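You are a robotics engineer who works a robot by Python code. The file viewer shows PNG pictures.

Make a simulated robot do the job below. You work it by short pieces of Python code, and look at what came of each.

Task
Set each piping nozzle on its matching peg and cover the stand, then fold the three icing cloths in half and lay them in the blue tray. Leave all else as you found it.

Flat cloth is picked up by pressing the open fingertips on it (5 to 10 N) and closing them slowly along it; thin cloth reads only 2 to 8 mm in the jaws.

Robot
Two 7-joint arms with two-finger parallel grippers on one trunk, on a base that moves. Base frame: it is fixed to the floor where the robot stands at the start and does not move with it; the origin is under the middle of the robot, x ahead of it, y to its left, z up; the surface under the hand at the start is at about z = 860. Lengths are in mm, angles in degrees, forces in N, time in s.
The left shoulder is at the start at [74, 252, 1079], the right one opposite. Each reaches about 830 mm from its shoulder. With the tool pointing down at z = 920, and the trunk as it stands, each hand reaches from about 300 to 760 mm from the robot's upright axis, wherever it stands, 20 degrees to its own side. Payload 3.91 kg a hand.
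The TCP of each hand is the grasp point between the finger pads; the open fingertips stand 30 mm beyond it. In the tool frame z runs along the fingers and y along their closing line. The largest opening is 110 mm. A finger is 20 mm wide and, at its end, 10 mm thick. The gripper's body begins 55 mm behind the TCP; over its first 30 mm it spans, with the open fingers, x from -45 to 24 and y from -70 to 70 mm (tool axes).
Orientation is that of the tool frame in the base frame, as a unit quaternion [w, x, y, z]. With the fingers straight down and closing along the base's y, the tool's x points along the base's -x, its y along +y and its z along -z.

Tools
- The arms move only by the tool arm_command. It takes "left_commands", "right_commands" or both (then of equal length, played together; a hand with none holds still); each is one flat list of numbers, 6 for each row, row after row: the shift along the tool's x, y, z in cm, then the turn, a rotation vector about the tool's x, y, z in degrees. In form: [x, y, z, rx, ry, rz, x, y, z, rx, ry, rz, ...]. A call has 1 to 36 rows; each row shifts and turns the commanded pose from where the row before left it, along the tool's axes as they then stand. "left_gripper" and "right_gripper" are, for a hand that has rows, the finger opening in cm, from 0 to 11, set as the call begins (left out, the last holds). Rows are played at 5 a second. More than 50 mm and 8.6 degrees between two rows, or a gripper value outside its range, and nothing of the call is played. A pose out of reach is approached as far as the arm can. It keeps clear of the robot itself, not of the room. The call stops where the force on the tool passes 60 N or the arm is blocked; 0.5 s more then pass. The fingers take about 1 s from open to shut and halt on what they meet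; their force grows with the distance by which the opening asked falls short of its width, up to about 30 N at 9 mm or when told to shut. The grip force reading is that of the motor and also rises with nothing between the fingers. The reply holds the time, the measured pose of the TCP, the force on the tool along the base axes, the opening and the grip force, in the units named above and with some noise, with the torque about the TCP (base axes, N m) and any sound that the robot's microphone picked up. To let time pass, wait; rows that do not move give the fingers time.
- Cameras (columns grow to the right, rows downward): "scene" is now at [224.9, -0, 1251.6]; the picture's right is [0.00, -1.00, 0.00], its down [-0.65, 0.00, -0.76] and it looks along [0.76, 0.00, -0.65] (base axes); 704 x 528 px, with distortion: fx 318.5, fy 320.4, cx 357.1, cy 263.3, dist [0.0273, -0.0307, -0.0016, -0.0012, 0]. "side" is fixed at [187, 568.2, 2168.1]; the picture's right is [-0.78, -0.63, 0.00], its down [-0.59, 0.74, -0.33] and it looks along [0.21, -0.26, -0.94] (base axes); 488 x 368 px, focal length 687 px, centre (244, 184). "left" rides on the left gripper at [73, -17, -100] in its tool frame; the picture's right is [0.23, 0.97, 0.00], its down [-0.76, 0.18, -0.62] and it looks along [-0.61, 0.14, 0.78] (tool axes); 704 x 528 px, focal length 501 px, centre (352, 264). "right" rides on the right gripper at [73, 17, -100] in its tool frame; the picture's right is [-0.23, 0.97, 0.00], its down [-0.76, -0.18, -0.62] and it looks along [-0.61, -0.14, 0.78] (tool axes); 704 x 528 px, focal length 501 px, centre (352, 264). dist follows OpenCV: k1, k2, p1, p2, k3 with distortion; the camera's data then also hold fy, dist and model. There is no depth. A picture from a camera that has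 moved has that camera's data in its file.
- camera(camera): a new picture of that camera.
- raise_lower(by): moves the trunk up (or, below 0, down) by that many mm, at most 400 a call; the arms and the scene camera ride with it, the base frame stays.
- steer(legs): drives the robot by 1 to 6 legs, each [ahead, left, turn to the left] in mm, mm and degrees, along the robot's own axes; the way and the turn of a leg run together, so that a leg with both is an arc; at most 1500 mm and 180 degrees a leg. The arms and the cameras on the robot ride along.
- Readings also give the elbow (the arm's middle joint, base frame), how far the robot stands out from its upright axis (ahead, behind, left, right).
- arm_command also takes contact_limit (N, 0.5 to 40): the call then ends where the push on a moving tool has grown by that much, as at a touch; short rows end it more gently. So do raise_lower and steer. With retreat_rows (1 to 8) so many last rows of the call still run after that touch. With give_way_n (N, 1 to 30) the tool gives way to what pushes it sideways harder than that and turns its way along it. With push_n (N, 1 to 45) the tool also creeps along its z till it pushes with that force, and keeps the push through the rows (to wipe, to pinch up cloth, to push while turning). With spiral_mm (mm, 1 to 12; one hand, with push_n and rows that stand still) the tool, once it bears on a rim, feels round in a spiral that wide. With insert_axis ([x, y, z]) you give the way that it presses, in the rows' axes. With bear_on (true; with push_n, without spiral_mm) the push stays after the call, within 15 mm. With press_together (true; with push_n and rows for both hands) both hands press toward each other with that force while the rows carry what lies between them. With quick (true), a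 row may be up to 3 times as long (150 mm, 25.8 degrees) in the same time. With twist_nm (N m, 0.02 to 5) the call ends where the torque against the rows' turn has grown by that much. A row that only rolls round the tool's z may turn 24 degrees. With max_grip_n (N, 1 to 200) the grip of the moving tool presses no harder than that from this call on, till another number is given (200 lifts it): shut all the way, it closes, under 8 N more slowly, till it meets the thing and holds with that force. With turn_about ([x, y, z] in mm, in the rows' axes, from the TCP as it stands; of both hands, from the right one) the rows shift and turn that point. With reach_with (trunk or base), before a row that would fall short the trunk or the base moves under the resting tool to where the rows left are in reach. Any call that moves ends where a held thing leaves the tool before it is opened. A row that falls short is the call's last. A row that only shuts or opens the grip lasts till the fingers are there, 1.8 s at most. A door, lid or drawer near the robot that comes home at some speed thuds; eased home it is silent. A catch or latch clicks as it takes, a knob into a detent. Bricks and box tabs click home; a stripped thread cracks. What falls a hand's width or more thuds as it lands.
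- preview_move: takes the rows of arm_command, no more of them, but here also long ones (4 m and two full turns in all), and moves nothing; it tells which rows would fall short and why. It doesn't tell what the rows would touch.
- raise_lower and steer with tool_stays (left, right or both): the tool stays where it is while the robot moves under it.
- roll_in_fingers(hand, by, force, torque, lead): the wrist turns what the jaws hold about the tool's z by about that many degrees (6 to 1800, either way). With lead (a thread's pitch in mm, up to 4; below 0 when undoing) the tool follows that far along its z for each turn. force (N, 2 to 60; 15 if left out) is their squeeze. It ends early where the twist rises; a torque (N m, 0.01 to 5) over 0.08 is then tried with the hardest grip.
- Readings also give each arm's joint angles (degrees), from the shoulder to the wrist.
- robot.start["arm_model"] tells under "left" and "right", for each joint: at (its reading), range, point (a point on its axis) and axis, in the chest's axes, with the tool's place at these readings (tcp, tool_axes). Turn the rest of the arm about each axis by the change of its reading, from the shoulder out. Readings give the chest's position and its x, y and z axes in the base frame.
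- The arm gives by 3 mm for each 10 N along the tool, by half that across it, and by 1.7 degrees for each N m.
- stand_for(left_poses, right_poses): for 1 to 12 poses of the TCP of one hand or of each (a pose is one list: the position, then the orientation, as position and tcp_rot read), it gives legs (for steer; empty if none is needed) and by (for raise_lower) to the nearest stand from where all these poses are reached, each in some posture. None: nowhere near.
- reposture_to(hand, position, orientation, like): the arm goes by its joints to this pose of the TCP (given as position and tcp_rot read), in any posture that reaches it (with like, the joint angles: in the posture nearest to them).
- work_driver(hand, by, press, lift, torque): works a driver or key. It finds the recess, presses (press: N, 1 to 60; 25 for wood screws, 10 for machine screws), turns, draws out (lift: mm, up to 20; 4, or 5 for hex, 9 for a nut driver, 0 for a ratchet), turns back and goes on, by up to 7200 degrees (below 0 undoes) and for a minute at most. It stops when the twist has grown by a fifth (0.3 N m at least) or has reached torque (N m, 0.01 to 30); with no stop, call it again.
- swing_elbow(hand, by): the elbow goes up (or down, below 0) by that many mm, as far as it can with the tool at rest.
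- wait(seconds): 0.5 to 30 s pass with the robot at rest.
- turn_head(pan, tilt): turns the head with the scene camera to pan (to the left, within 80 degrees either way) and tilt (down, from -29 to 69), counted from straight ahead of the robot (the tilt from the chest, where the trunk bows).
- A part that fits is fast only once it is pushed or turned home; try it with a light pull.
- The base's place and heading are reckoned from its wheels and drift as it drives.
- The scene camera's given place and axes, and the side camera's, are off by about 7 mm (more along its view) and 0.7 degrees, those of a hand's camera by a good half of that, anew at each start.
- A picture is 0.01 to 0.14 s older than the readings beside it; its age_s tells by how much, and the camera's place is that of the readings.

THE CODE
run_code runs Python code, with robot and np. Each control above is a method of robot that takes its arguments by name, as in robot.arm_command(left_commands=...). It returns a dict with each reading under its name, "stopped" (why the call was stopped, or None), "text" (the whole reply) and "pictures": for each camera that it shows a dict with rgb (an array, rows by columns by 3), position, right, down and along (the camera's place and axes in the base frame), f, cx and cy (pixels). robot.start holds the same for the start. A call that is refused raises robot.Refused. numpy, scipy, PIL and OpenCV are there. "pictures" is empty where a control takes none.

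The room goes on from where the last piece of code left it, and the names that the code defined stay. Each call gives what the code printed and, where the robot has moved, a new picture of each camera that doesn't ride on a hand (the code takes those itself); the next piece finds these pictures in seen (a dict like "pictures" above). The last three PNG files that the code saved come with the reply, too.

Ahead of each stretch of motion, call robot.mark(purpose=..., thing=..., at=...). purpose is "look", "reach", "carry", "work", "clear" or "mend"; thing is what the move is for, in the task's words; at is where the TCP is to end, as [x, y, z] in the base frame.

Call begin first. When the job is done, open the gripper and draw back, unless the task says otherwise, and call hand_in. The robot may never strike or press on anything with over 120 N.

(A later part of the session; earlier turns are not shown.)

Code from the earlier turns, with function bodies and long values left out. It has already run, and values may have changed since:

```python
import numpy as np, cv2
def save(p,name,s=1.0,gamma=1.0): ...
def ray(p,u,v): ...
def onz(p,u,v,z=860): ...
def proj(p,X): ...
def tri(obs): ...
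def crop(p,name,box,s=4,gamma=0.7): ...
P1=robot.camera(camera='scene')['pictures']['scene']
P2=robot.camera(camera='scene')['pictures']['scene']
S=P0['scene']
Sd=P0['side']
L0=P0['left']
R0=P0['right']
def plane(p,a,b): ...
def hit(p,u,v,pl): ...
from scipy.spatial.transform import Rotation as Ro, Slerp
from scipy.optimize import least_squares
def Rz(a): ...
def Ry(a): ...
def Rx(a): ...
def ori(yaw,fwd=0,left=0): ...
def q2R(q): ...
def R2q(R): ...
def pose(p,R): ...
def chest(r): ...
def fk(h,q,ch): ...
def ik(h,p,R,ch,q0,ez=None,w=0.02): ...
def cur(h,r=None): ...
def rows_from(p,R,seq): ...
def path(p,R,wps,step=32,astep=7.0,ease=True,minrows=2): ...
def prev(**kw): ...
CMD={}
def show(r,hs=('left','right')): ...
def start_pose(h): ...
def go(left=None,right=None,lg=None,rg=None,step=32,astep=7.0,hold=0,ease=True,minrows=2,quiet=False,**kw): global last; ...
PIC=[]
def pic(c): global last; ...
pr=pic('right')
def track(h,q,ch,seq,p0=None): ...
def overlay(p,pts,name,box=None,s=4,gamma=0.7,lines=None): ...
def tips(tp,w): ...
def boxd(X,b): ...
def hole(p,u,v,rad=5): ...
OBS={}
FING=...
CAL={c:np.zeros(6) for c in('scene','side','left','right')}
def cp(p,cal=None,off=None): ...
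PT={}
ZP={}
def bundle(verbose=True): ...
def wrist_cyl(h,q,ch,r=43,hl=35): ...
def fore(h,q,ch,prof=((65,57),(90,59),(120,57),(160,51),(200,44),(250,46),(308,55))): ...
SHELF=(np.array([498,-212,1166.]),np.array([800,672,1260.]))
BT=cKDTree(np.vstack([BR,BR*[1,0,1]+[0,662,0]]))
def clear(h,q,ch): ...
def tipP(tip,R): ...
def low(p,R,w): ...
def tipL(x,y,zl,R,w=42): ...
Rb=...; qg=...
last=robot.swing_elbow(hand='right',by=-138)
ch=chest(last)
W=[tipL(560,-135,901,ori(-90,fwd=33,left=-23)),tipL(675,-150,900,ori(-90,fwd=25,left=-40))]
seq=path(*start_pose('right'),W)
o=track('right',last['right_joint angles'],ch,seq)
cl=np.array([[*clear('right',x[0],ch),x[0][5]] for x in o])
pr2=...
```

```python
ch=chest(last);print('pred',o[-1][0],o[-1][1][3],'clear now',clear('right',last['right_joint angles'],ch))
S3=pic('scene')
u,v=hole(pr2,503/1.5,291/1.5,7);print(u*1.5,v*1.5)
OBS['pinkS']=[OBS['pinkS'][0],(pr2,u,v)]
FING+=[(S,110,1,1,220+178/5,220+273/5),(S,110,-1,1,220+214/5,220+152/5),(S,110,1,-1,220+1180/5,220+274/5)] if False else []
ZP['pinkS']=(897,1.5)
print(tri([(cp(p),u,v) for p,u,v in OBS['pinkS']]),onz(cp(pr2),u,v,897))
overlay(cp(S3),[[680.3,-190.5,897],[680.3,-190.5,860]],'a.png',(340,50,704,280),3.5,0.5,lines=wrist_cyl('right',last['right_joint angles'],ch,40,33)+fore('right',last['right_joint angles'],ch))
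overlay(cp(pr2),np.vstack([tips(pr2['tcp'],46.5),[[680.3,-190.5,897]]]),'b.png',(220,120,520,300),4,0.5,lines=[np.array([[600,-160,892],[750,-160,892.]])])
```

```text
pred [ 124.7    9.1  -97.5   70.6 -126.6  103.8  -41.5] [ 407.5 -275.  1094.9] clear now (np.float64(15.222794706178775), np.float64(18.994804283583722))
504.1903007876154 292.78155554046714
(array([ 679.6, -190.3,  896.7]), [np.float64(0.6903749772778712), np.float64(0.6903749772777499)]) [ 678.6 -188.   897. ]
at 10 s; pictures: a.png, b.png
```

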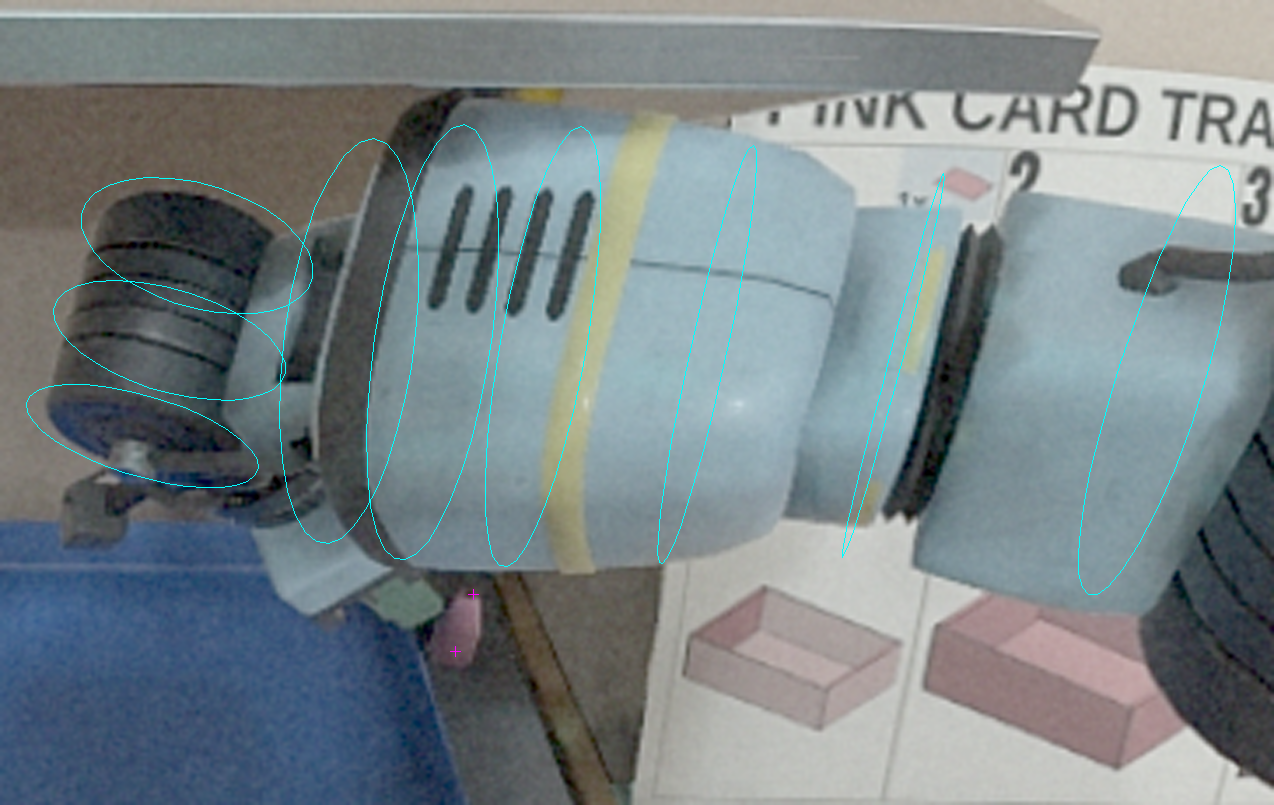

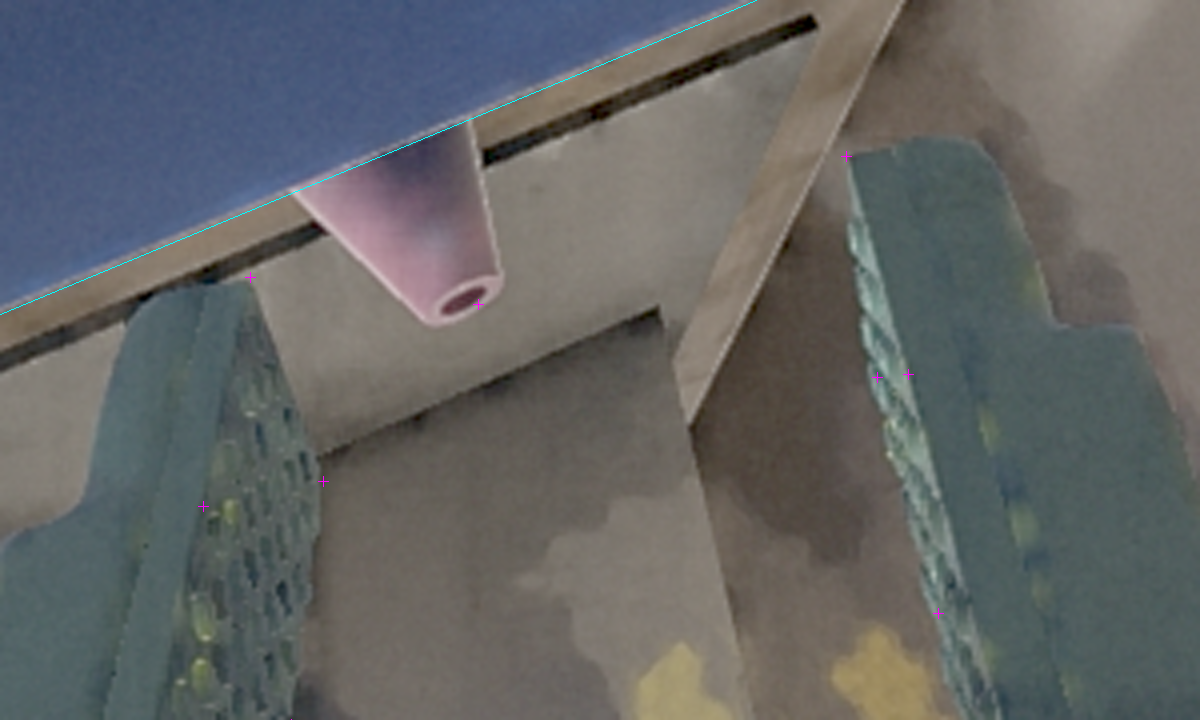

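```python
PROF=((72,58),(85,66),(120,65),(160,58),(190,46),(215,40),(250,50),(308,58))
def clear(h,q,ch):
    X=np.vstack(wrist_cyl(h,q,ch,41,34)+fore(h,q,ch,PROF))
    inside=(X[:,0]>SHELF[0][0])&(X[:,1]>SHELF[0][1])&(X[:,2]>SHELF[0][2])
    return (-(X[inside,2].max()-SHELF[0][2]) if inside.any() else boxd(X,SHELF).min()),BT.query(X)[0].min()
def sim(h,W,w=44,q=None,st=None):
    seq=path(*(st or start_pose(h)),W,step=16,astep=4);o=track(h,last[h+'_joint angles'] if q is None else q,chest(last),seq)
    print(np.array([[*clear(h,x[0],chest(last)),x[0][5],low(*s,w)] for x,s in zip(o,seq)]).T.round().astype(int),o[-1][0],o[-1][1][3])
    return o[-1][0]
def rimgap(W,w=44):
    seq=path(*start_pose('right'),W,step=4,astep=1);m=1e9
    for p,R in seq:
        X=np.array([p+R@np.array([x,y,z]) for x in(-10,10) for y in(-w/2-10,w/2+10) for z in np.arange(-40,31,3)])
        m=min(m,boxd(X,(np.array([440,-160,860]),np.array([760,-157,892]))).min())
    return m
print('now',clear('right',last['right_joint angles'],ch))
for lb in(-26,-30):
    Rb=ori(-90,left=lb)
    W=[tipL(679,-176,896,ori(-90,fwd=14,left=-43)),tipL(679,-188,880,ori(-90,fwd=3,left=-38)),tipP([679,-189.5-5*np.tan(np.radians(-lb)),869],Rb)]
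    qg=sim('right',W);print('rim',rimgap(W))
    sim('right',[tipP([655,-191,874],Rb),tipP([440,-191,877],Rb)],22,qg,W[-1])
```

```text
now (np.float64(8.371900038644753), np.float64(21.405813039172696))
[[  9  11  14  17  20  24  27  26  26  25  25]
 [ 22  22  24  27  29  31  32  24  18  12  10]
 [ 99 100 102 103 103 103 104 102 101 101 100]
 [900 899 897 895 890 884 879 874 869 866 865]] [ 123.3    3.5  -99.7   38.1 -102.8  100.2  -57. ] [ 408.4 -242.8 1085.1]
rim 7.526783003740195
[[ 23  20  19  19  18  17  17  17  17  18  19  21  25  29  35  41  43]
 [  9   4   5   3   5   6   8  12  15  18  21  25  30  36  42  47  49]
 [101 102 104 105 105 106 107 108 108 109 110 110 111 111 111 112 112]
 [866 869 870 870 871 871 872 872 872 872 872 872 873 873 873 873 873]] [125.2  30.6 -95.1 114.3 -91.2 111.6  -7. ] [ 375.6 -395.6 1096.2]
[[  9  10  13  17  18  21  25  27  29  30  31]
 [ 22  22  24  27  28  30  31  31  26  23  22]
 [ 99 100 101 103 103 103 104 103 102 102 101]
 [900 899 898 896 893 888 883 878 871 866 864]] [ 123.     0.9 -101.7   35.3 -104.5  101.3  -57.7] [ 407.7 -227.8 1082.3]
rim 6.607695322142106
[[ 29  25  24  23  22  22  22  21  21  22  23  26  29  33  39  44  47]
 [ 19  15  14  13  13  15  16  18  20  23  25  29  32  38  44  48  51]
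 [102 104 105 106 107 108 109 110 111 111 112 113 113 114 114 114 114]
 [866 869 869 870 870 871 871 871 871 872 872 872 872 872 872 872 872]] [125.1  28.2 -96.3 113.  -91.5 114.4  -5.9] [ 381.4 -382.7 1095.8]
at 10 s; pictures: none, as the robot has not moved
```

```python
Rb=ori(-90,left=-30)
W=[tipL(679,-176,896,ori(-90,fwd=14,left=-43)),tipL(679,-188,880,ori(-90,fwd=3,left=-38)),tipP([679,-192.3,869],Rb)]
go(right=W,step=14,astep=5)
pr3=pic('right');u,v=proj(cp(pr3),[679,-189.5,897])[0];print(u,v)
overlay(cp(pr3),[[679,-189.5,897],[679,-189.5,860]],'b.png',(200,100,560,400),3,0.5)
print(clear('right',last['right_joint angles'],chest(last)))
```

```text
right [ 678.5 -176.3  894.9] z [0.0, -0.499, -0.867] F [-0.3, -0.1, 0.3] w 44.5 g 0.0 el [407.8, -228.0, 1083.0] q [123.0, 1.0, -101.7, 35.6, -104.4, 101.3, -57.7]
t 12.3 stopped None ["right joints allow a turn about the tool's z of: [230.0, -110.0]"] chest [57.4, 0.1, 1088.6] base [2.8, -0.2, 0.1]
373.07823101294406 282.37326863175605
(np.float64(30.885758992405727), np.float64(22.438694563752875))
at 12 s; pictures: scene, side, b.png
```

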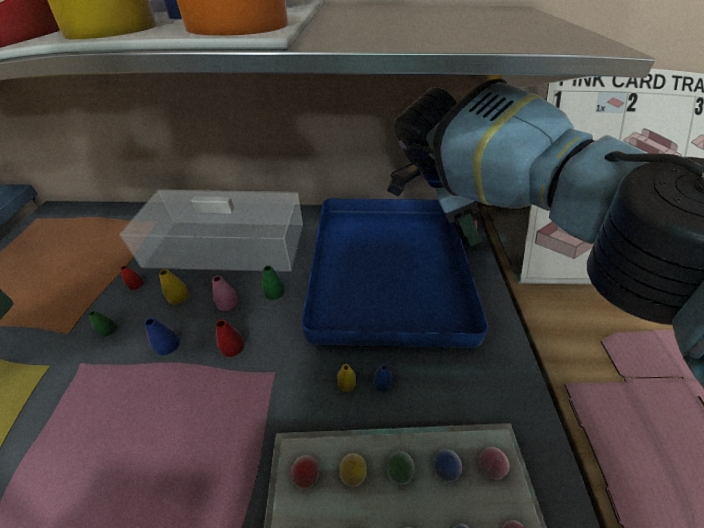

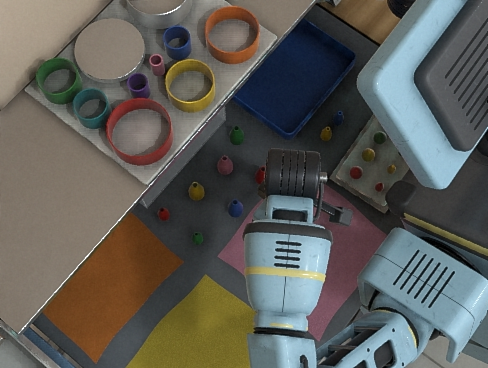

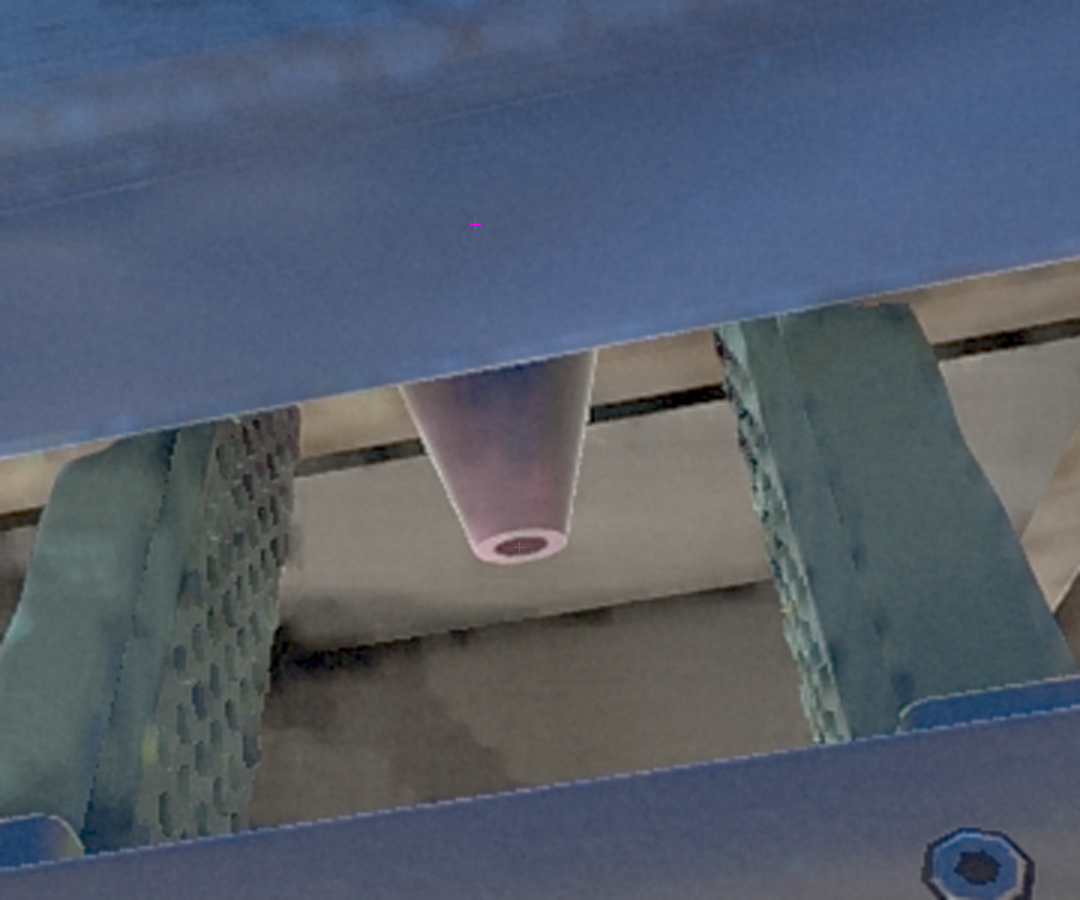

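```python
go(right=[],rg=0,max_grip_n=15)
pg=pic('right');u,v=hole(pg,374,282,9);print(u,v,onz(cp(pg),u,v,897))
GR=cur('right')
W=[tipL(655,-190,872,ori(-90,fwd=3,left=-30),22),tipL(580,-190,882,ori(-90,fwd=16,left=-30),22),tipL(490,-190,888,ori(-90,fwd=18,left=-30),22),tipL(410,-180,925,ori(-90,fwd=6,left=-30),22)]
sim('right',W,22);print(rimgap(W,22))
```

```text
right [ 678.7 -177.4  895.1] z [-0.001, -0.499, -0.867] F [-0.6, 0.2, 0.3] w 22.0 g 14.2 el [407.8, -228.0, 1083.0] q [123.0, 0.9, -101.7, 35.2, -104.3, 101.4, -57.7]
t 13.6 stopped None ['left_mean force: [-0.2, -0.12, 0.01]', 'right_mean force: [-0.38, 0.08, 0.19]', "right joints allow a turn about the tool's z of: [230.0, -110.0]"] chest [57.4, 0.2, 1088.6] base [2.8, -0.2, 0.1]
372.1757683863886 283.7892768935236 [ 678.5 -191.7  897. ]
[[ 28  22  18  15  13  11  11  13  14  19  24  31  37  43  44  45  45  45
   44  44]
 [ 18  12  10   9   9  10  12  15  18  23  29  35  43  49  51  52  52  52
   53  54]
 [102 103 103 103 103 103 103 104 105 106 107 108 109 110 112 113 115 115
  115 115]
 [866 870 873 876 878 880 881 882 883 884 885 886 887 889 893 898 906 915
  922 925]] [134.   27.4 -95.  121.9 -84.5 115.    1.2] [ 376.8 -378.2 1143.8]
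6.76620991520584
at 14 s; pictures: scene, side
```

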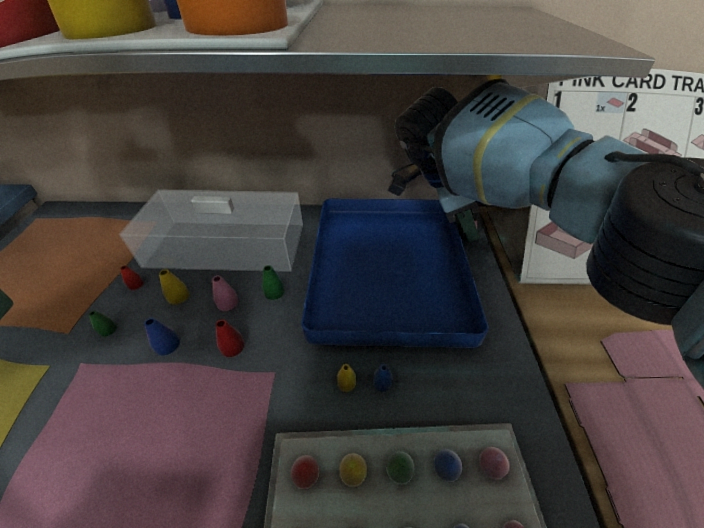

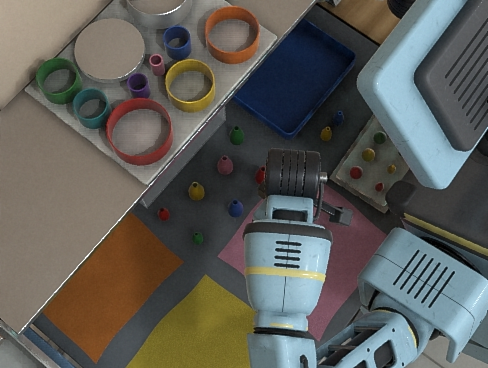

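```python
robot.mark(purpose='carry',thing='small pink piping nozzle',at=[263,-122,910])
p,R=start_pose('right')
go(right=[(p+[-8,-1,9],R)])
last=robot.steer(legs=[[-130,0,0]]);CMD.clear();show(last)
S4=pic('scene');pr4=pic('right');pl4=pic('left')
save(S4,'scene.png',2,0.6);save(pl4,'left.png',1.5,0.8);save(pr4,'right.png',1,0.7)
```

```text
right [ 670.6 -178.2  904.3] z [-0.002, -0.498, -0.867] F [0.0, -0.1, -0.1] w 22.0 g 14.3 el [408.1, -244.0, 1090.0] q [124.3, 3.7, -101.2, 41.3, -103.7, 103.0, -54.8]
t 14.4 stopped None ["right joints allow a turn about the tool's z of: [230.0, -110.0]"] chest [57.4, 0.2, 1088.6] base [2.8, -0.2, 0.1]
left [ 198.2  283.6 1112. ] z [-0.006, -0.004, -1.0] F [-0.5, -0.2, -0.1] w 110.0 g 0.1 el [15.8, 527.0, 1254.0] q [16.0, 120.2, 50.7, 127.2, -46.8, 95.1, -123.3]
right [ 541.2 -181.2  904.5] z [-0.004, -0.498, -0.867] F [-0.3, 0.5, 0.3] w 22.0 g 14.0 el [278.8, -245.0, 1089.9] q [124.2, 3.6, -101.2, 41.1, -103.8, 103.0, -54.9]
t 16.0 stopped None [] chest [-71.5, -0.1, 1089.0] base [-129.3, -0.4, -0.2]
at 16 s; pictures: scene, side, scene.png, left.png, right.png
```

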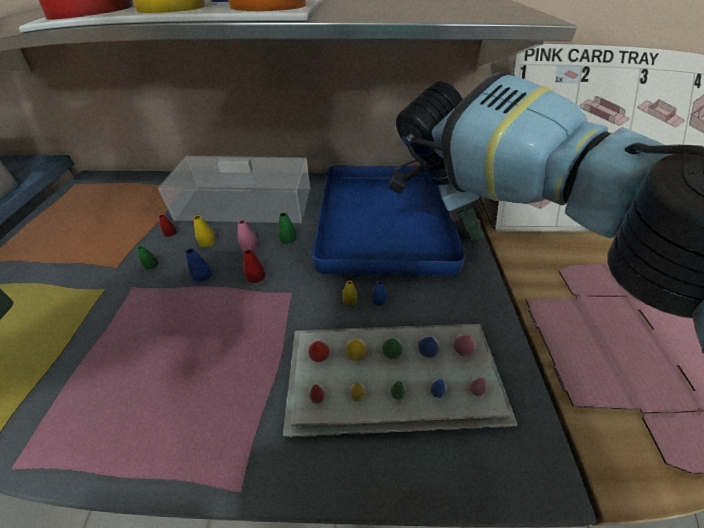

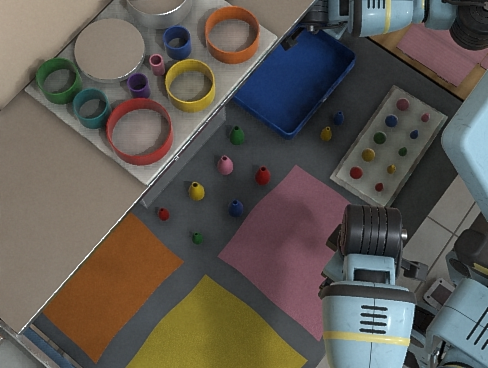

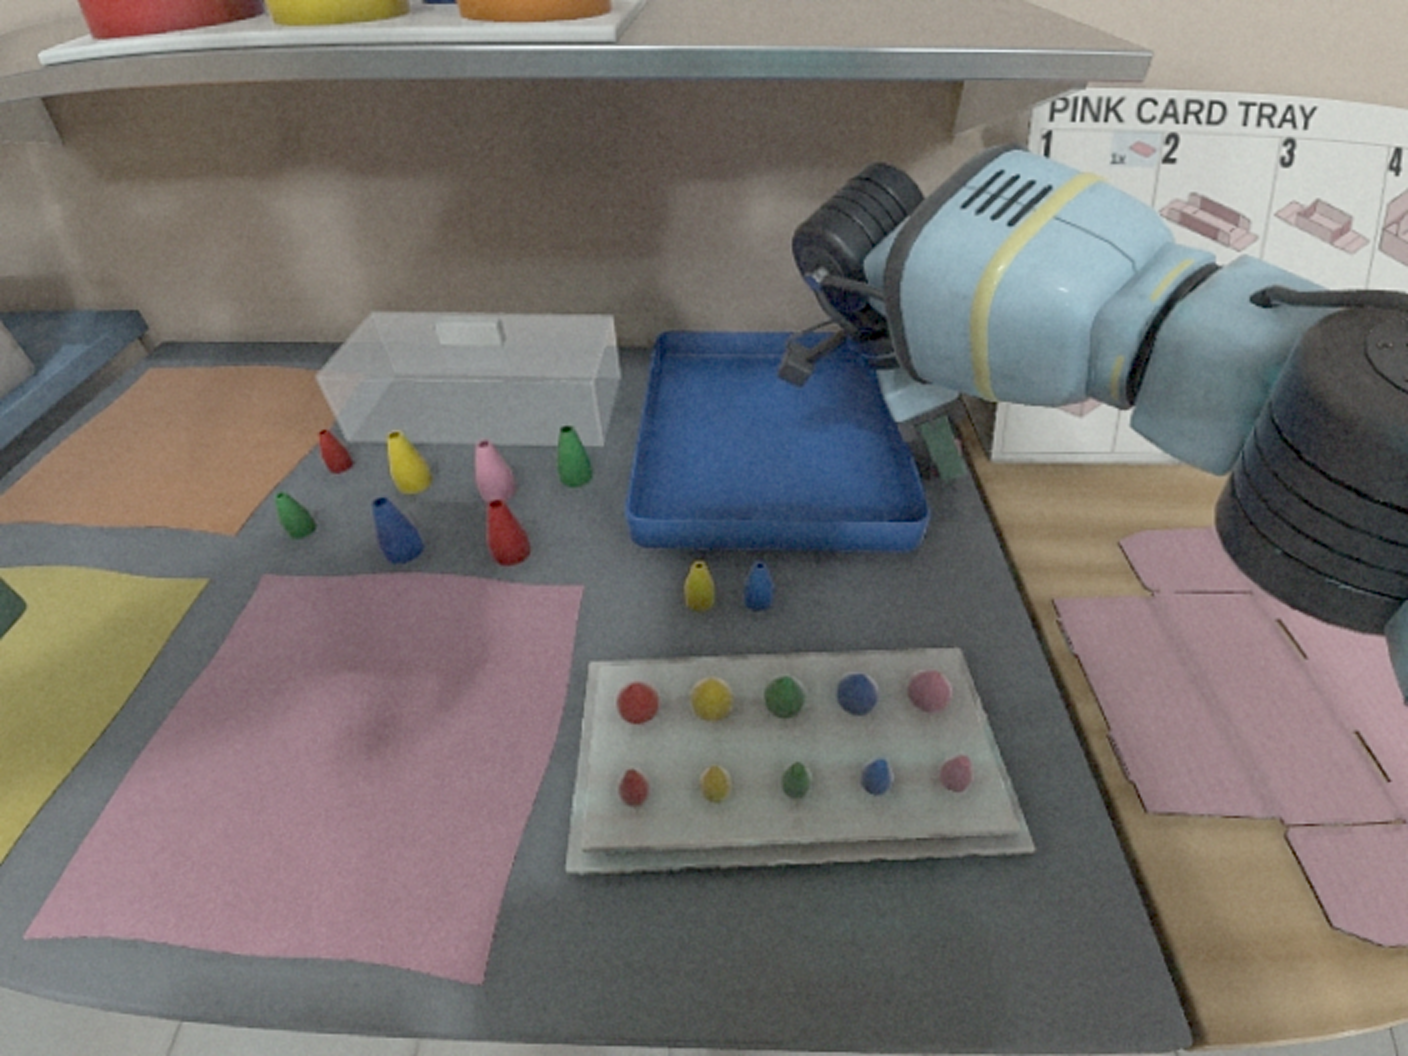

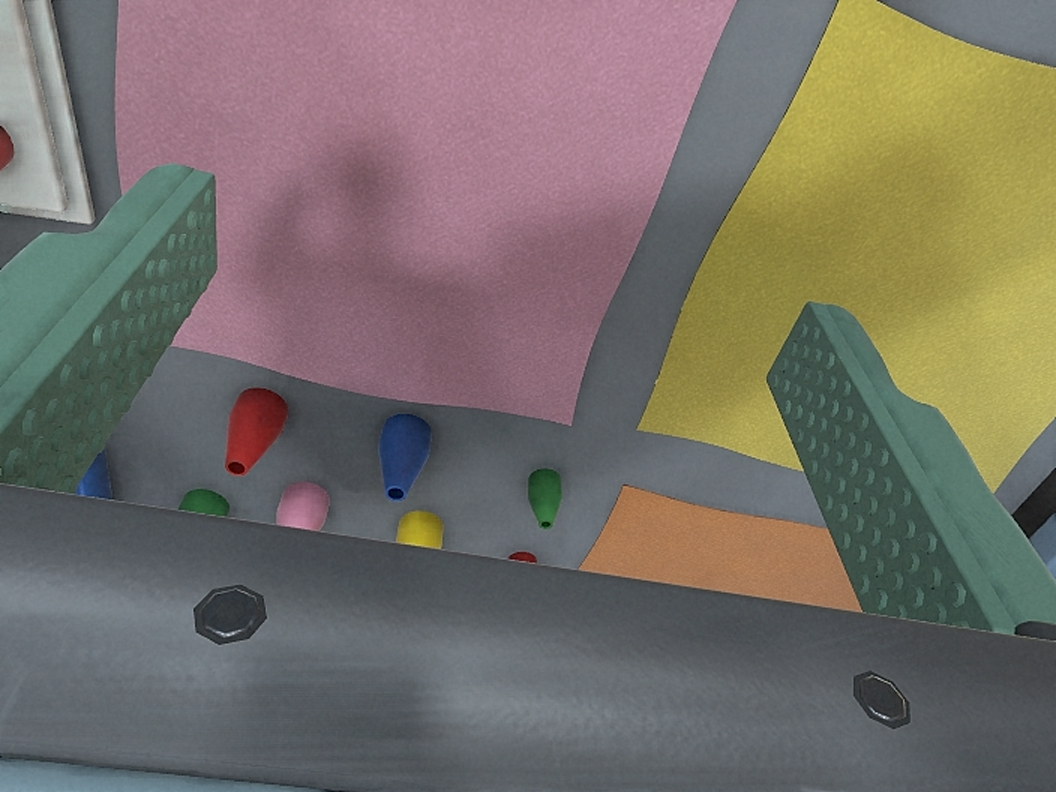

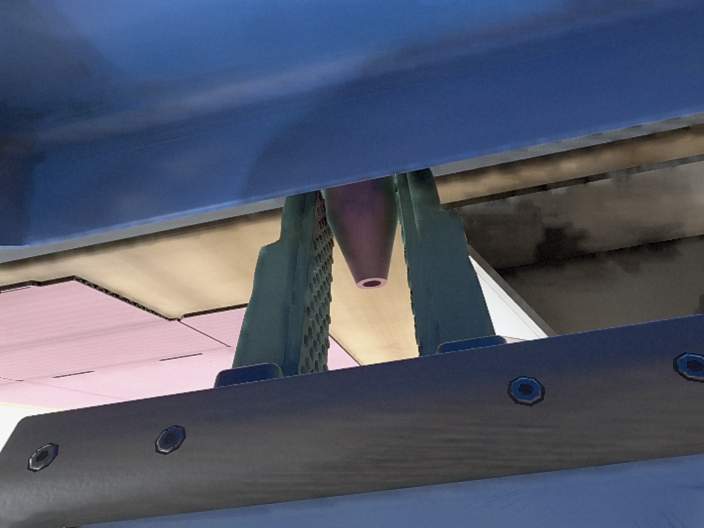

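```python
Sd4=pic('side')
crop(S4,'a.png',(275,315,525,445),6,0.6)
crop(Sd4,'b.png',(320,75,460,215),8,0.8)
crop(S4,'c.png',(120,145,400,315),5,0.6)
```

```text
at 16 s; pictures: a.png, b.png, c.png
```

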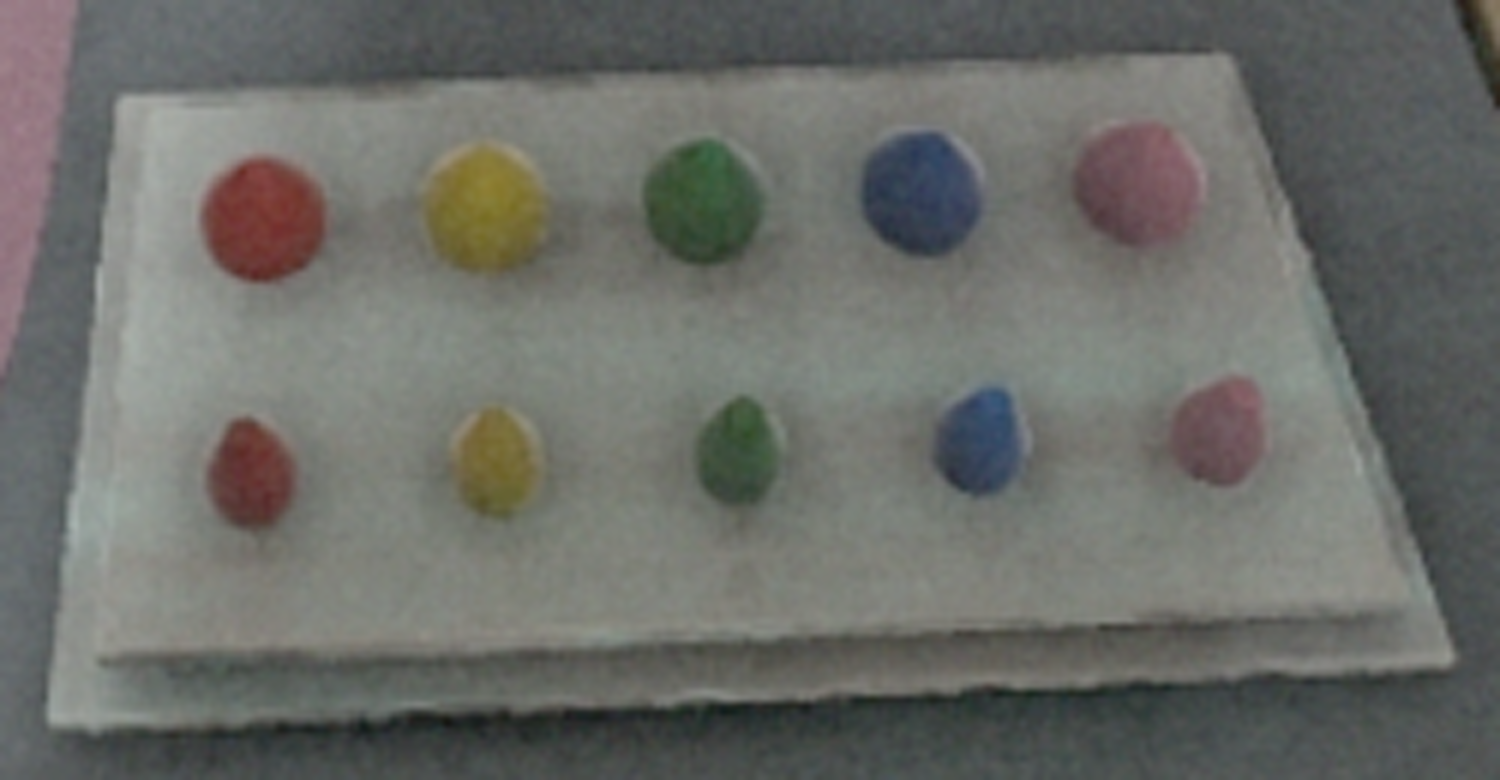

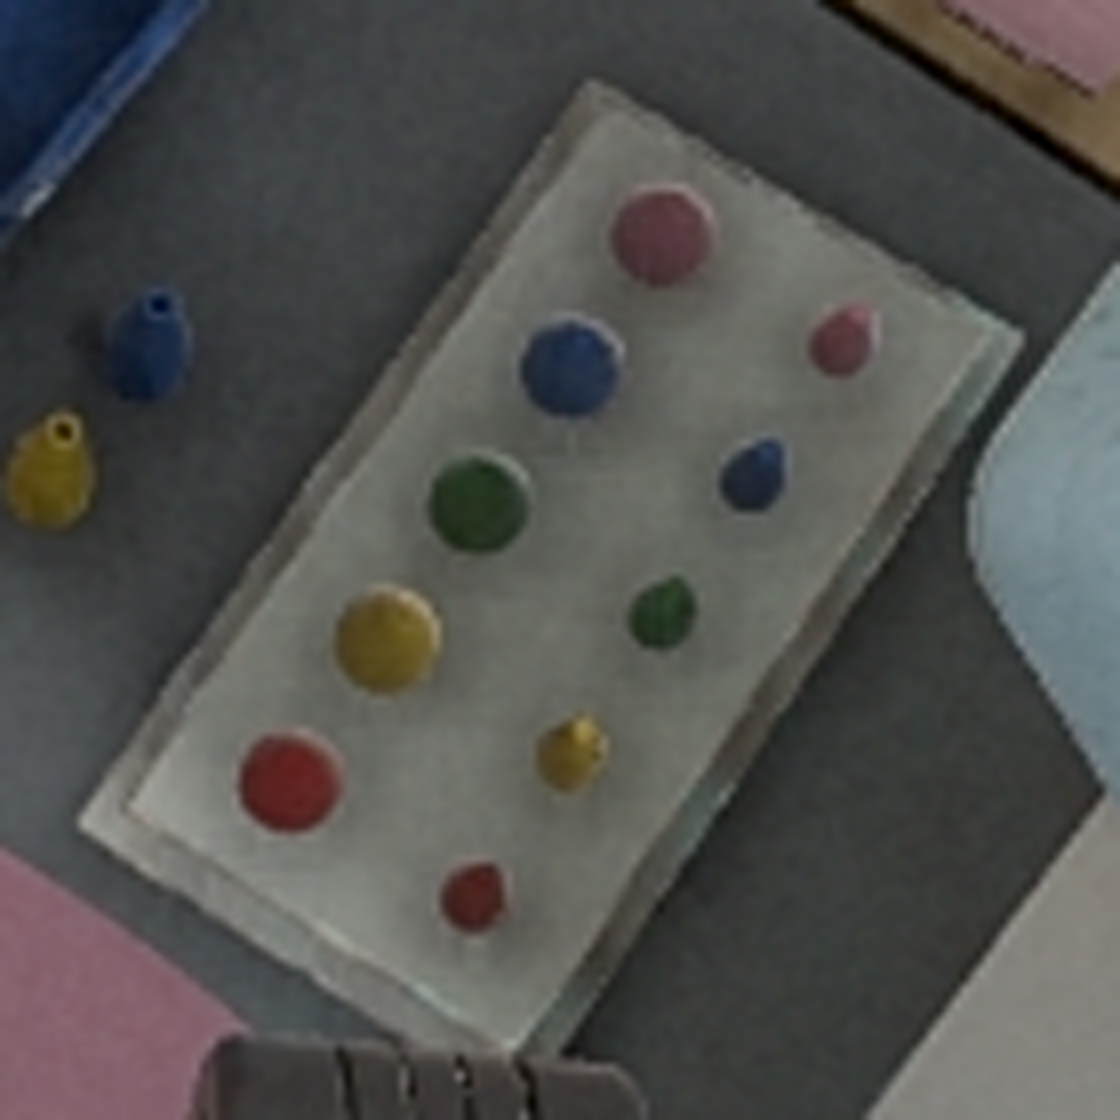

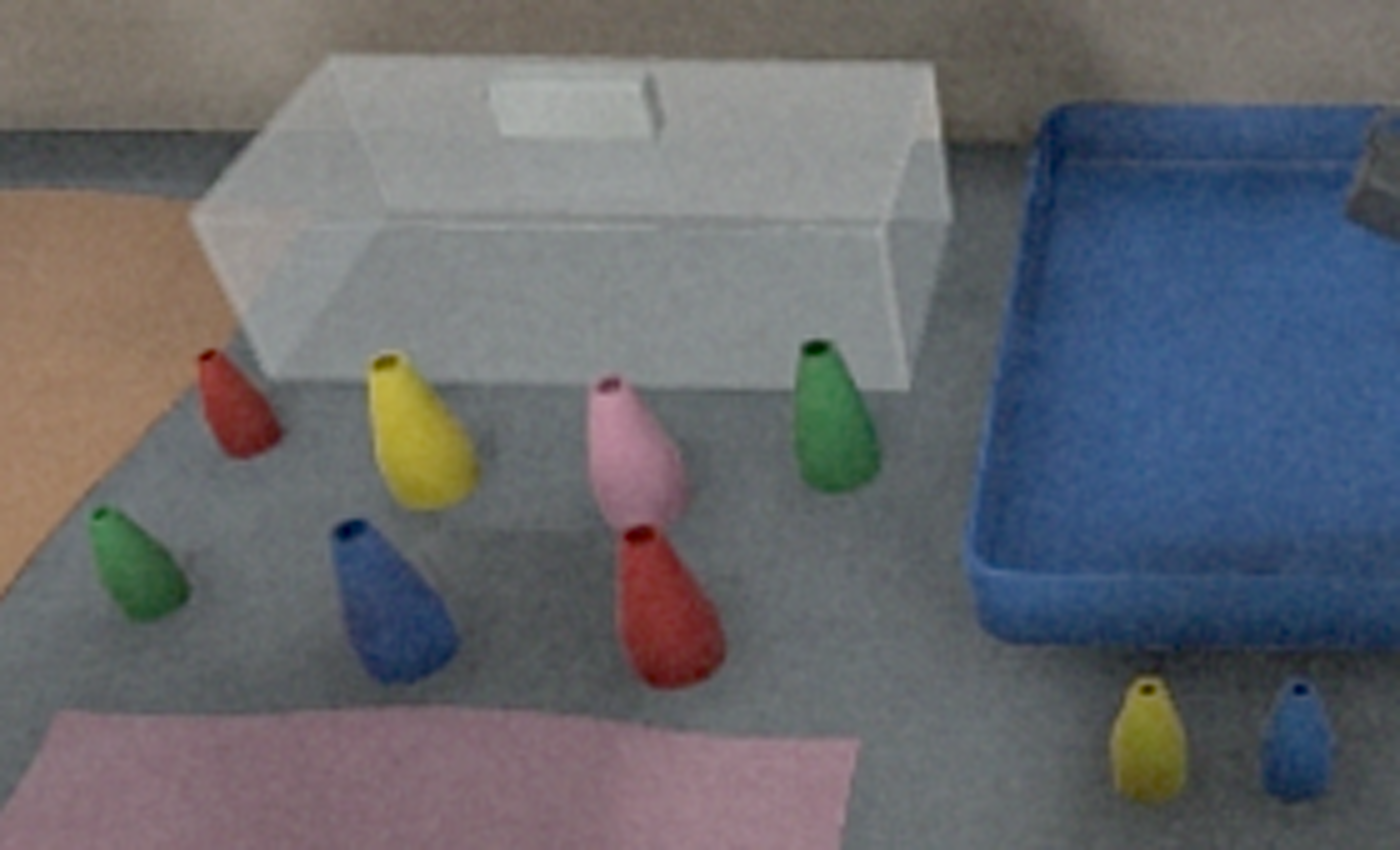

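```python
EP={0:np.zeros(3)};CUR=1
for p in [S,Sd,L0,R0,P1,P2]+PIC: p['ep']=0
for p in (S4,pr4,pl4): p['ep']=1
_pic=pic
def pic(c):
    p=_pic(c);p['ep']=0 if c=='side' else CUR;return p
def cp(p,cal=None,off=None,ep=None):
    c=CAL[p['cam']] if cal is None else cal
    A=np.stack([p['right'],p['down'],p['along']],1);U,_,V=np.linalg.svd(A);A=U@V
    B=A@Ro.from_rotvec(np.radians(c[3:])).as_matrix();o=p['position']+A@c[:3]+(0 if off is None else off)
    if ep is not False and p['ep']!=CUR:
        e=(EP if ep is None else ep)[p['ep']];Q=Rz(e[2]);o=Q@o+[e[0],e[1],0];B=Q@B
    q=dict(p);q.update(position=o,right=B[:,0],down=B[:,1],along=B[:,2]);return q
def bundle(verbose=True):
    names=[k for k in OBS if len(OBS[k])>1];cams=list(CAL);eps=list(EP)
    hp=[]
    for k in names:
        for p,u,v in OBS[k]:
            if p['cam']!='side' and not any(p is x for x in hp):hp.append(p)
    ne=27+3*len(eps)
    x0=np.r_[np.concatenate([CAL[c] for c in cams]),10,30,0,np.concatenate([EP[e] for e in eps]),np.zeros(3*len(hp)),np.concatenate([tri([(cp(p),u,v) for p,u,v in OBS[k]])[0] for k in names])]
    sg=np.array([1.5 if p['cam']!='scene' else .5 for p in hp])[:,None]
    def f(x,det=False):
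        cal={c:x[6*i:6*i+6] for i,c in enumerate(cams)};a,tz,dw=x[24:27];ep={e:x[27+3*i:30+3*i] for i,e in enumerate(eps)}
        off=x[ne:ne+3*len(hp)].reshape(-1,3);X=x[ne+3*len(hp):].reshape(-1,3);e=[];cache={};D={}
        for c in cams: e+=list(cal[c]/(np.array([4,4,7,.5,.5,.5])*(.7 if c in('left','right') else 1)))
        e+=[(a-10)/1,(tz-30)/1,dw/1];e+=list((off/sg).ravel())
        for k in eps:e+=list(ep[k]/[6,6,.6])
        for k,Xk in zip(names,X):
            for p,u,v in OBS[k]:
                if id(p) not in cache:
                    i=[j for j,h in enumerate(hp) if h is p]
                    cache[id(p)]=cp(p,cal[p['cam']],off[i[0]] if i else None,ep)
                d=proj(cache[id(p)],Xk)[0]-[u,v];e+=list(d/(0.5 if p['cam'] in('scene','side') else .8));D.setdefault(k,[]).append(np.hypot(*d))
            if k in ZP:e.append((Xk[2]-ZP[k][0])/ZP[k][1])
        for p,w,sx,sy,u,v in FING:
            d=proj(cp(p,cal[p['cam']],ep=False),p['tcp'][0]+p['tcp'][1]@np.array([sx*a,sy*(w/2+dw),tz]))[0]-[u,v];e+=list(d/1.2);D.setdefault('fing',[]).append(np.hypot(*d))
        return (cal,off,X,D,x[24:27],ep) if det else np.array(e)
    s=least_squares(f,x0,loss='soft_l1',max_nfev=15);cal,off,X,D,g,ep=f(s.x,True)
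    CAL.update(cal);PT.update(dict(zip(names,X)));EP.update(ep)
    if verbose:
        for c in cams:print(c,cal[c][:3],cal[c][3:].round(2).tolist())
        print('finger',g,np.array(D['fing']));print('off',[(p['cam'][0],o.round(1).tolist()) for p,o in zip(hp,off)],'ep',{k:v.round(2).tolist() for k,v in ep.items()})
        for k in names:print(k,PT[k],np.array(D[k]))
for k,(u,v) in dict(redS=(207,356),yelL=(386,362),pinkL=(609,385),grnL=(815,348),grnS=(102,514),bluL=(349,530),redL=(638,535),yelS=(1148,689),bluS=(1299,689)).items(): OBS[k].append((S4,120+u/5,145+v/5))
for k,(u,v) in dict(redL=(236,467),bluL=(395,493),grnS=(546,524)).items(): OBS[k].append((pl4,*hole(pl4,u/1.5,v/1.5,5)))
for k,(u,v) in dict(pc1=(572,425),yc1=(637,430),oc1=(623,485)).items(): OBS[k].append((pl4,u/1.5,v/1.5))
OBS['pc1'].append((S4,120+56/5,145+711/5));OBS['pc2'].append((S4,120+861/5,145+741/5))
OBS['standFL']+=[(S4,275+116/6,315+96/6),(pl4,95/1.5,223/1.5)];OBS['standFL'][2]=(Sd4,320+78/8,75+826/8)
OBS['standFR']+=[(S4,275+1230/6,315+54/6),(Sd4,320+591/8,75+78/8)]
OBS['standNR']=[(S4,275+1457/6,315+664/6),(Sd4,320+1026/8,75+335/8)]
OBS['standNL']=[(S4,275+48/6,315+727/6),(Sd,310+524/7,90+864/7)]
OBS['deckNL']=[(S4,275+98/6,315+657/6),(Sd,310+520/7,90+812/7)]
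OBS['deckFR']=[(P1,250+1006/4,410+70/4),(pr,264/1.5,196/1.5),(R0,210/1.5,60/1.5),(Sd4,320+620/8,75+106/8)]
OBS['deckFL']=[(P1,250+100/4,410+140/4),(S4,275+148/6,315+108/6),(Sd4,320+128/8,75+802/8),(pl4,67/1.5,210/1.5)]
OBS['covFRt'].append((S4,120+883/5,145+228/5));OBS['covFLt'].append((S4,120+192/5,145+213/5));OBS['covFR'].append((S4,120+908/5,145+389/5))
OBS['covBLt']=[(S,90+295/5,190+139/5),(S4,120+330/5,145+56/5)];OBS['covBRt']=[(S,90+997/5,190+144/5),(S4,120+934/5,145+64/5)]
OBS['hFLt']=[(S,90+460/5,190+193/5),(S4,120+489/5,145+86/5)]
FING+=[(pr2,44.5,1,-1,220+251/4,120+281/4),(pr2,44.5,1,1,220+847/4,120+155/4)]
import time;t0=time.time();bundle();print(time.time()-t0)
```

```text
scene [-0.3  7.   6.4] [-0.42, -0.21, 0.2]
side [-0.1  3.1 -1.8] [-0.15, 0.3, 0.15]
left [ 2.6 -1.   3.9] [-0.23, -0.04, -0.12]
right [ -5.1  -0.9 -10. ] [0.27, 0.58, -0.26]
finger [ 9.8 28.5  0.9] [1.3 3.1 1.9 1.8 0.9 1.1 5.  0.8 0.5 0.7 1.  0.9 2.1]
off [('s', [0.1, 0.0, 0.1]), ('l', [0.7, -1.4, 1.0]), ('s', [-0.1, 0.1, -0.2]), ('r', [-0.5, 1.1, -0.0]), ('l', [1.1, -0.5, 1.2]), ('r', [-0.2, 0.0, -0.2]), ('s', [-0.1, -0.1, 0.0]), ('r', [-0.3, 0.3, -0.1])] ep {0: [0.39, 0.54, -0.13]}
redS [547.7 360.  898.4] [0.4 0.2 0.2 0.6]
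yelL [527.3 284.6 911.8] [0.1 0.4 0.5 0.1]
pinkL [517.  206.2 911.4] [0.1 0.2 0.3 0.1 0.1]
grnL [538.4 141.  912. ] [0.1 0.3 0.2 0.2]
grnS [465.2 356.9 897.8] [0.2 0.1 0.3 0.3 0.1]
bluL [444.3 264.1 911.5] [0.2 0.4 0.4 0.2 0.4]
redL [443.5 176.4 911.9] [0.4 1.2 0.1 0.2 0.4]
yelS [397.9  22.1 896.7] [0.2 0.4 0.3 0.3]
bluS [399.  -21.4 896.1] [0.1 0.6 0.5 0.3]
pinkS [ 678.4 -189.2  897. ] [0.1 0. ]
standFR [ 352.7 -160.2  866.2] [0.1 0.1 0.5 0.4 0.2 0.5]
standFL [336.9  95.1 865.1] [0.1 0.4 0.5 0.3 0.5]
pc1 [412.4 360.8 863. ] [0.2 0.5 0.8 0.  0.2]
pc2 [407.7 111.8 861.3] [0.4 0.6 0.4 0.7]
yc1 [408.9 401.2 861. ] [0.2 0.4 0.4 0.2]
oc1 [457.3 408.2 860.5] [0.3 0.6 0.7 0.6]
covFR [583.4 122.6 860.1] [0.4 0.5 0.2]
covFRt [583.2 122.5 930.4] [0.5 0.7 1.  0.4]
covFLt [586.4 371.  930. ] [0.3 0.3 0.9]
standNR [ 222.4 -169.7  863.2] [0. 0.]
standNL [206.6  86.2 862.8] [0.1 0.1]
deckNL [215.8  77.5 871.1] [0.1 0.3]
deckFR [ 344.4 -152.9  871.7] [0.1 0.4 1.8 1.3]
deckFL [328.3  86.3 872.6] [0.3 0.7 0.8 0.7]
covBLt [712.3 372.5 928.9] [0.1 0.1]
covBRt [699.5 119.7 934.6] [0. 0.]
hFLt [646.2 278.1 951. ] [0.5 0.6]
5.480900287628174
at 16 s; pictures: none, as the robot has not moved
```

```python
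TH=np.linspace(0,2*np.pi,24,endpoint=False);DIRS=np.stack([np.cos(TH),np.sin(TH)],1)
CIRC=np.stack([np.cos(np.linspace(0,2*np.pi,40)),np.sin(np.linspace(0,2*np.pi,40)),np.zeros(40)],1)
def body(c,prof,R=np.eye(3)): return np.vstack([(CIRC*r+[0,0,h])@R.T+c for r,h in prof])
def sil(p,X,s=4):
    "support function of the coloured blob around predicted body X"
    q=cp(p);uv=proj(q,X);c=uv.mean(0);ext=np.ptp(uv,axis=0).max()*.5;m=int(ext*1.45+4)
    x0,y0=max(0,int(c[0])-m),max(0,int(c[1])-m)
    im=p['rgb'][y0:int(c[1])+m,x0:int(c[0])+m].astype(np.float32)
    im=cv2.resize(cv2.GaussianBlur(im,(0,0),0.6),None,fx=s,fy=s,interpolation=cv2.INTER_CUBIC)
    chrom=im/(im.sum(2,keepdims=True)+1)
    cc=((c-[x0,y0])*s).astype(int);k=max(2,int(ext*s*.3))
    fg=np.median(chrom[cc[1]-k:cc[1]+k,cc[0]-k:cc[0]+k].reshape(-1,3),0)
    bg=np.median(np.vstack([chrom[0],chrom[-1],chrom[:,0],chrom[:,-1]]),0)
    d=(chrom-bg)@(fg-bg)/((fg-bg)@(fg-bg))
    mk=cv2.morphologyEx((d>0.4).astype(np.uint8),cv2.MORPH_OPEN,np.ones((5,5),np.uint8));n,lab=cv2.connectedComponents(mk)
    yy,xx=np.nonzero(lab==lab[cc[1],cc[0]]);P=np.stack([(xx+.5)/s+x0,(yy+.5)/s+y0],1)
    return (P@DIRS.T).max(0)
COL=['red','yel','grn','blu','pink']
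def pegpos(x):
    c,a,pitch,dL,dS=x[:2],x[2],x[3],x[4],x[5];Q=Rz(a)
    return {col+sz:np.r_[c,872]+Q@np.array([d,(2-i)*pitch,0]) for i,col in enumerate(COL) for sz,d in(('L',dL),('S',dS))}
xp=np.array([279.7,-37.2,3.5,46.5,29,-26, 13,4,3,20, 8.5,4,2,20])
def pegprof(x,sz):
    r0,h0,r1,h1=x[6:10] if sz=='L' else x[10:14];return [(r0,0),(r0,h0),(r1,h1)]
views=[(S4,list(pegpos(xp))),(Sd4,list(pegpos(xp))),(P1,[c+'L' for c in COL]),(pr,['pinkL'])]
SO=[(cp(p),k,sil(p,body(pegpos(xp)[k],pegprof(xp,k[-1])))) for p,ks in views for k in ks]
def fres(x):
    pp=pegpos(x)
    return np.r_[np.concatenate([(proj(q,body(pp[k],pegprof(x,k[-1])))@DIRS.T).max(0)-s for q,k,s in SO]),(x[:2]-[279.7,-37.2])*.05]
s=least_squares(fres,xp,loss='soft_l1',f_scale=.5);xp=s.x;print(xp,np.abs(fres(xp)).mean())
PEG=pegpos(xp);print(PEG)
overlay(cp(pr),[PEG['pinkL']],'a.png',(0,30,130,160),7,0.7,lines=[CIRC*r+[0,0,h]+PEG['pinkL'] for r,h in pegprof(xp,'L')])
overlay(cp(S4),[],'b.png',(275,315,525,445),6,0.6,lines=[CIRC*r+[0,0,h]+PEG[k] for k in PEG for r,h in pegprof(xp,k[-1])])
```

```text
[279.7 -37.2   3.6  46.1  25.9 -27.7  11.4   8.5   1.6  27.7   6.9  10.3
   0.9  27.3] 0.6134329484023524
{'redL': array([299.7,  56.4, 872. ]), 'redS': array([246.2,  52.9, 872. ]), 'yelL': array([302.7,  10.4, 872. ]), 'yelS': array([249.1,   7. , 872. ]), 'grnL': array([305.6, -35.6, 872. ]), 'grnS': array([252., -39., 872.]), 'bluL': array([308.5, -81.5, 872. ]), 'bluS': array([255. , -84.9, 872. ]), 'pinkL': array([ 311.4, -127.5,  872. ]), 'pinkS': array([ 257.9, -130.9,  872. ])}
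at 16 s; pictures: a.png, b.png
```

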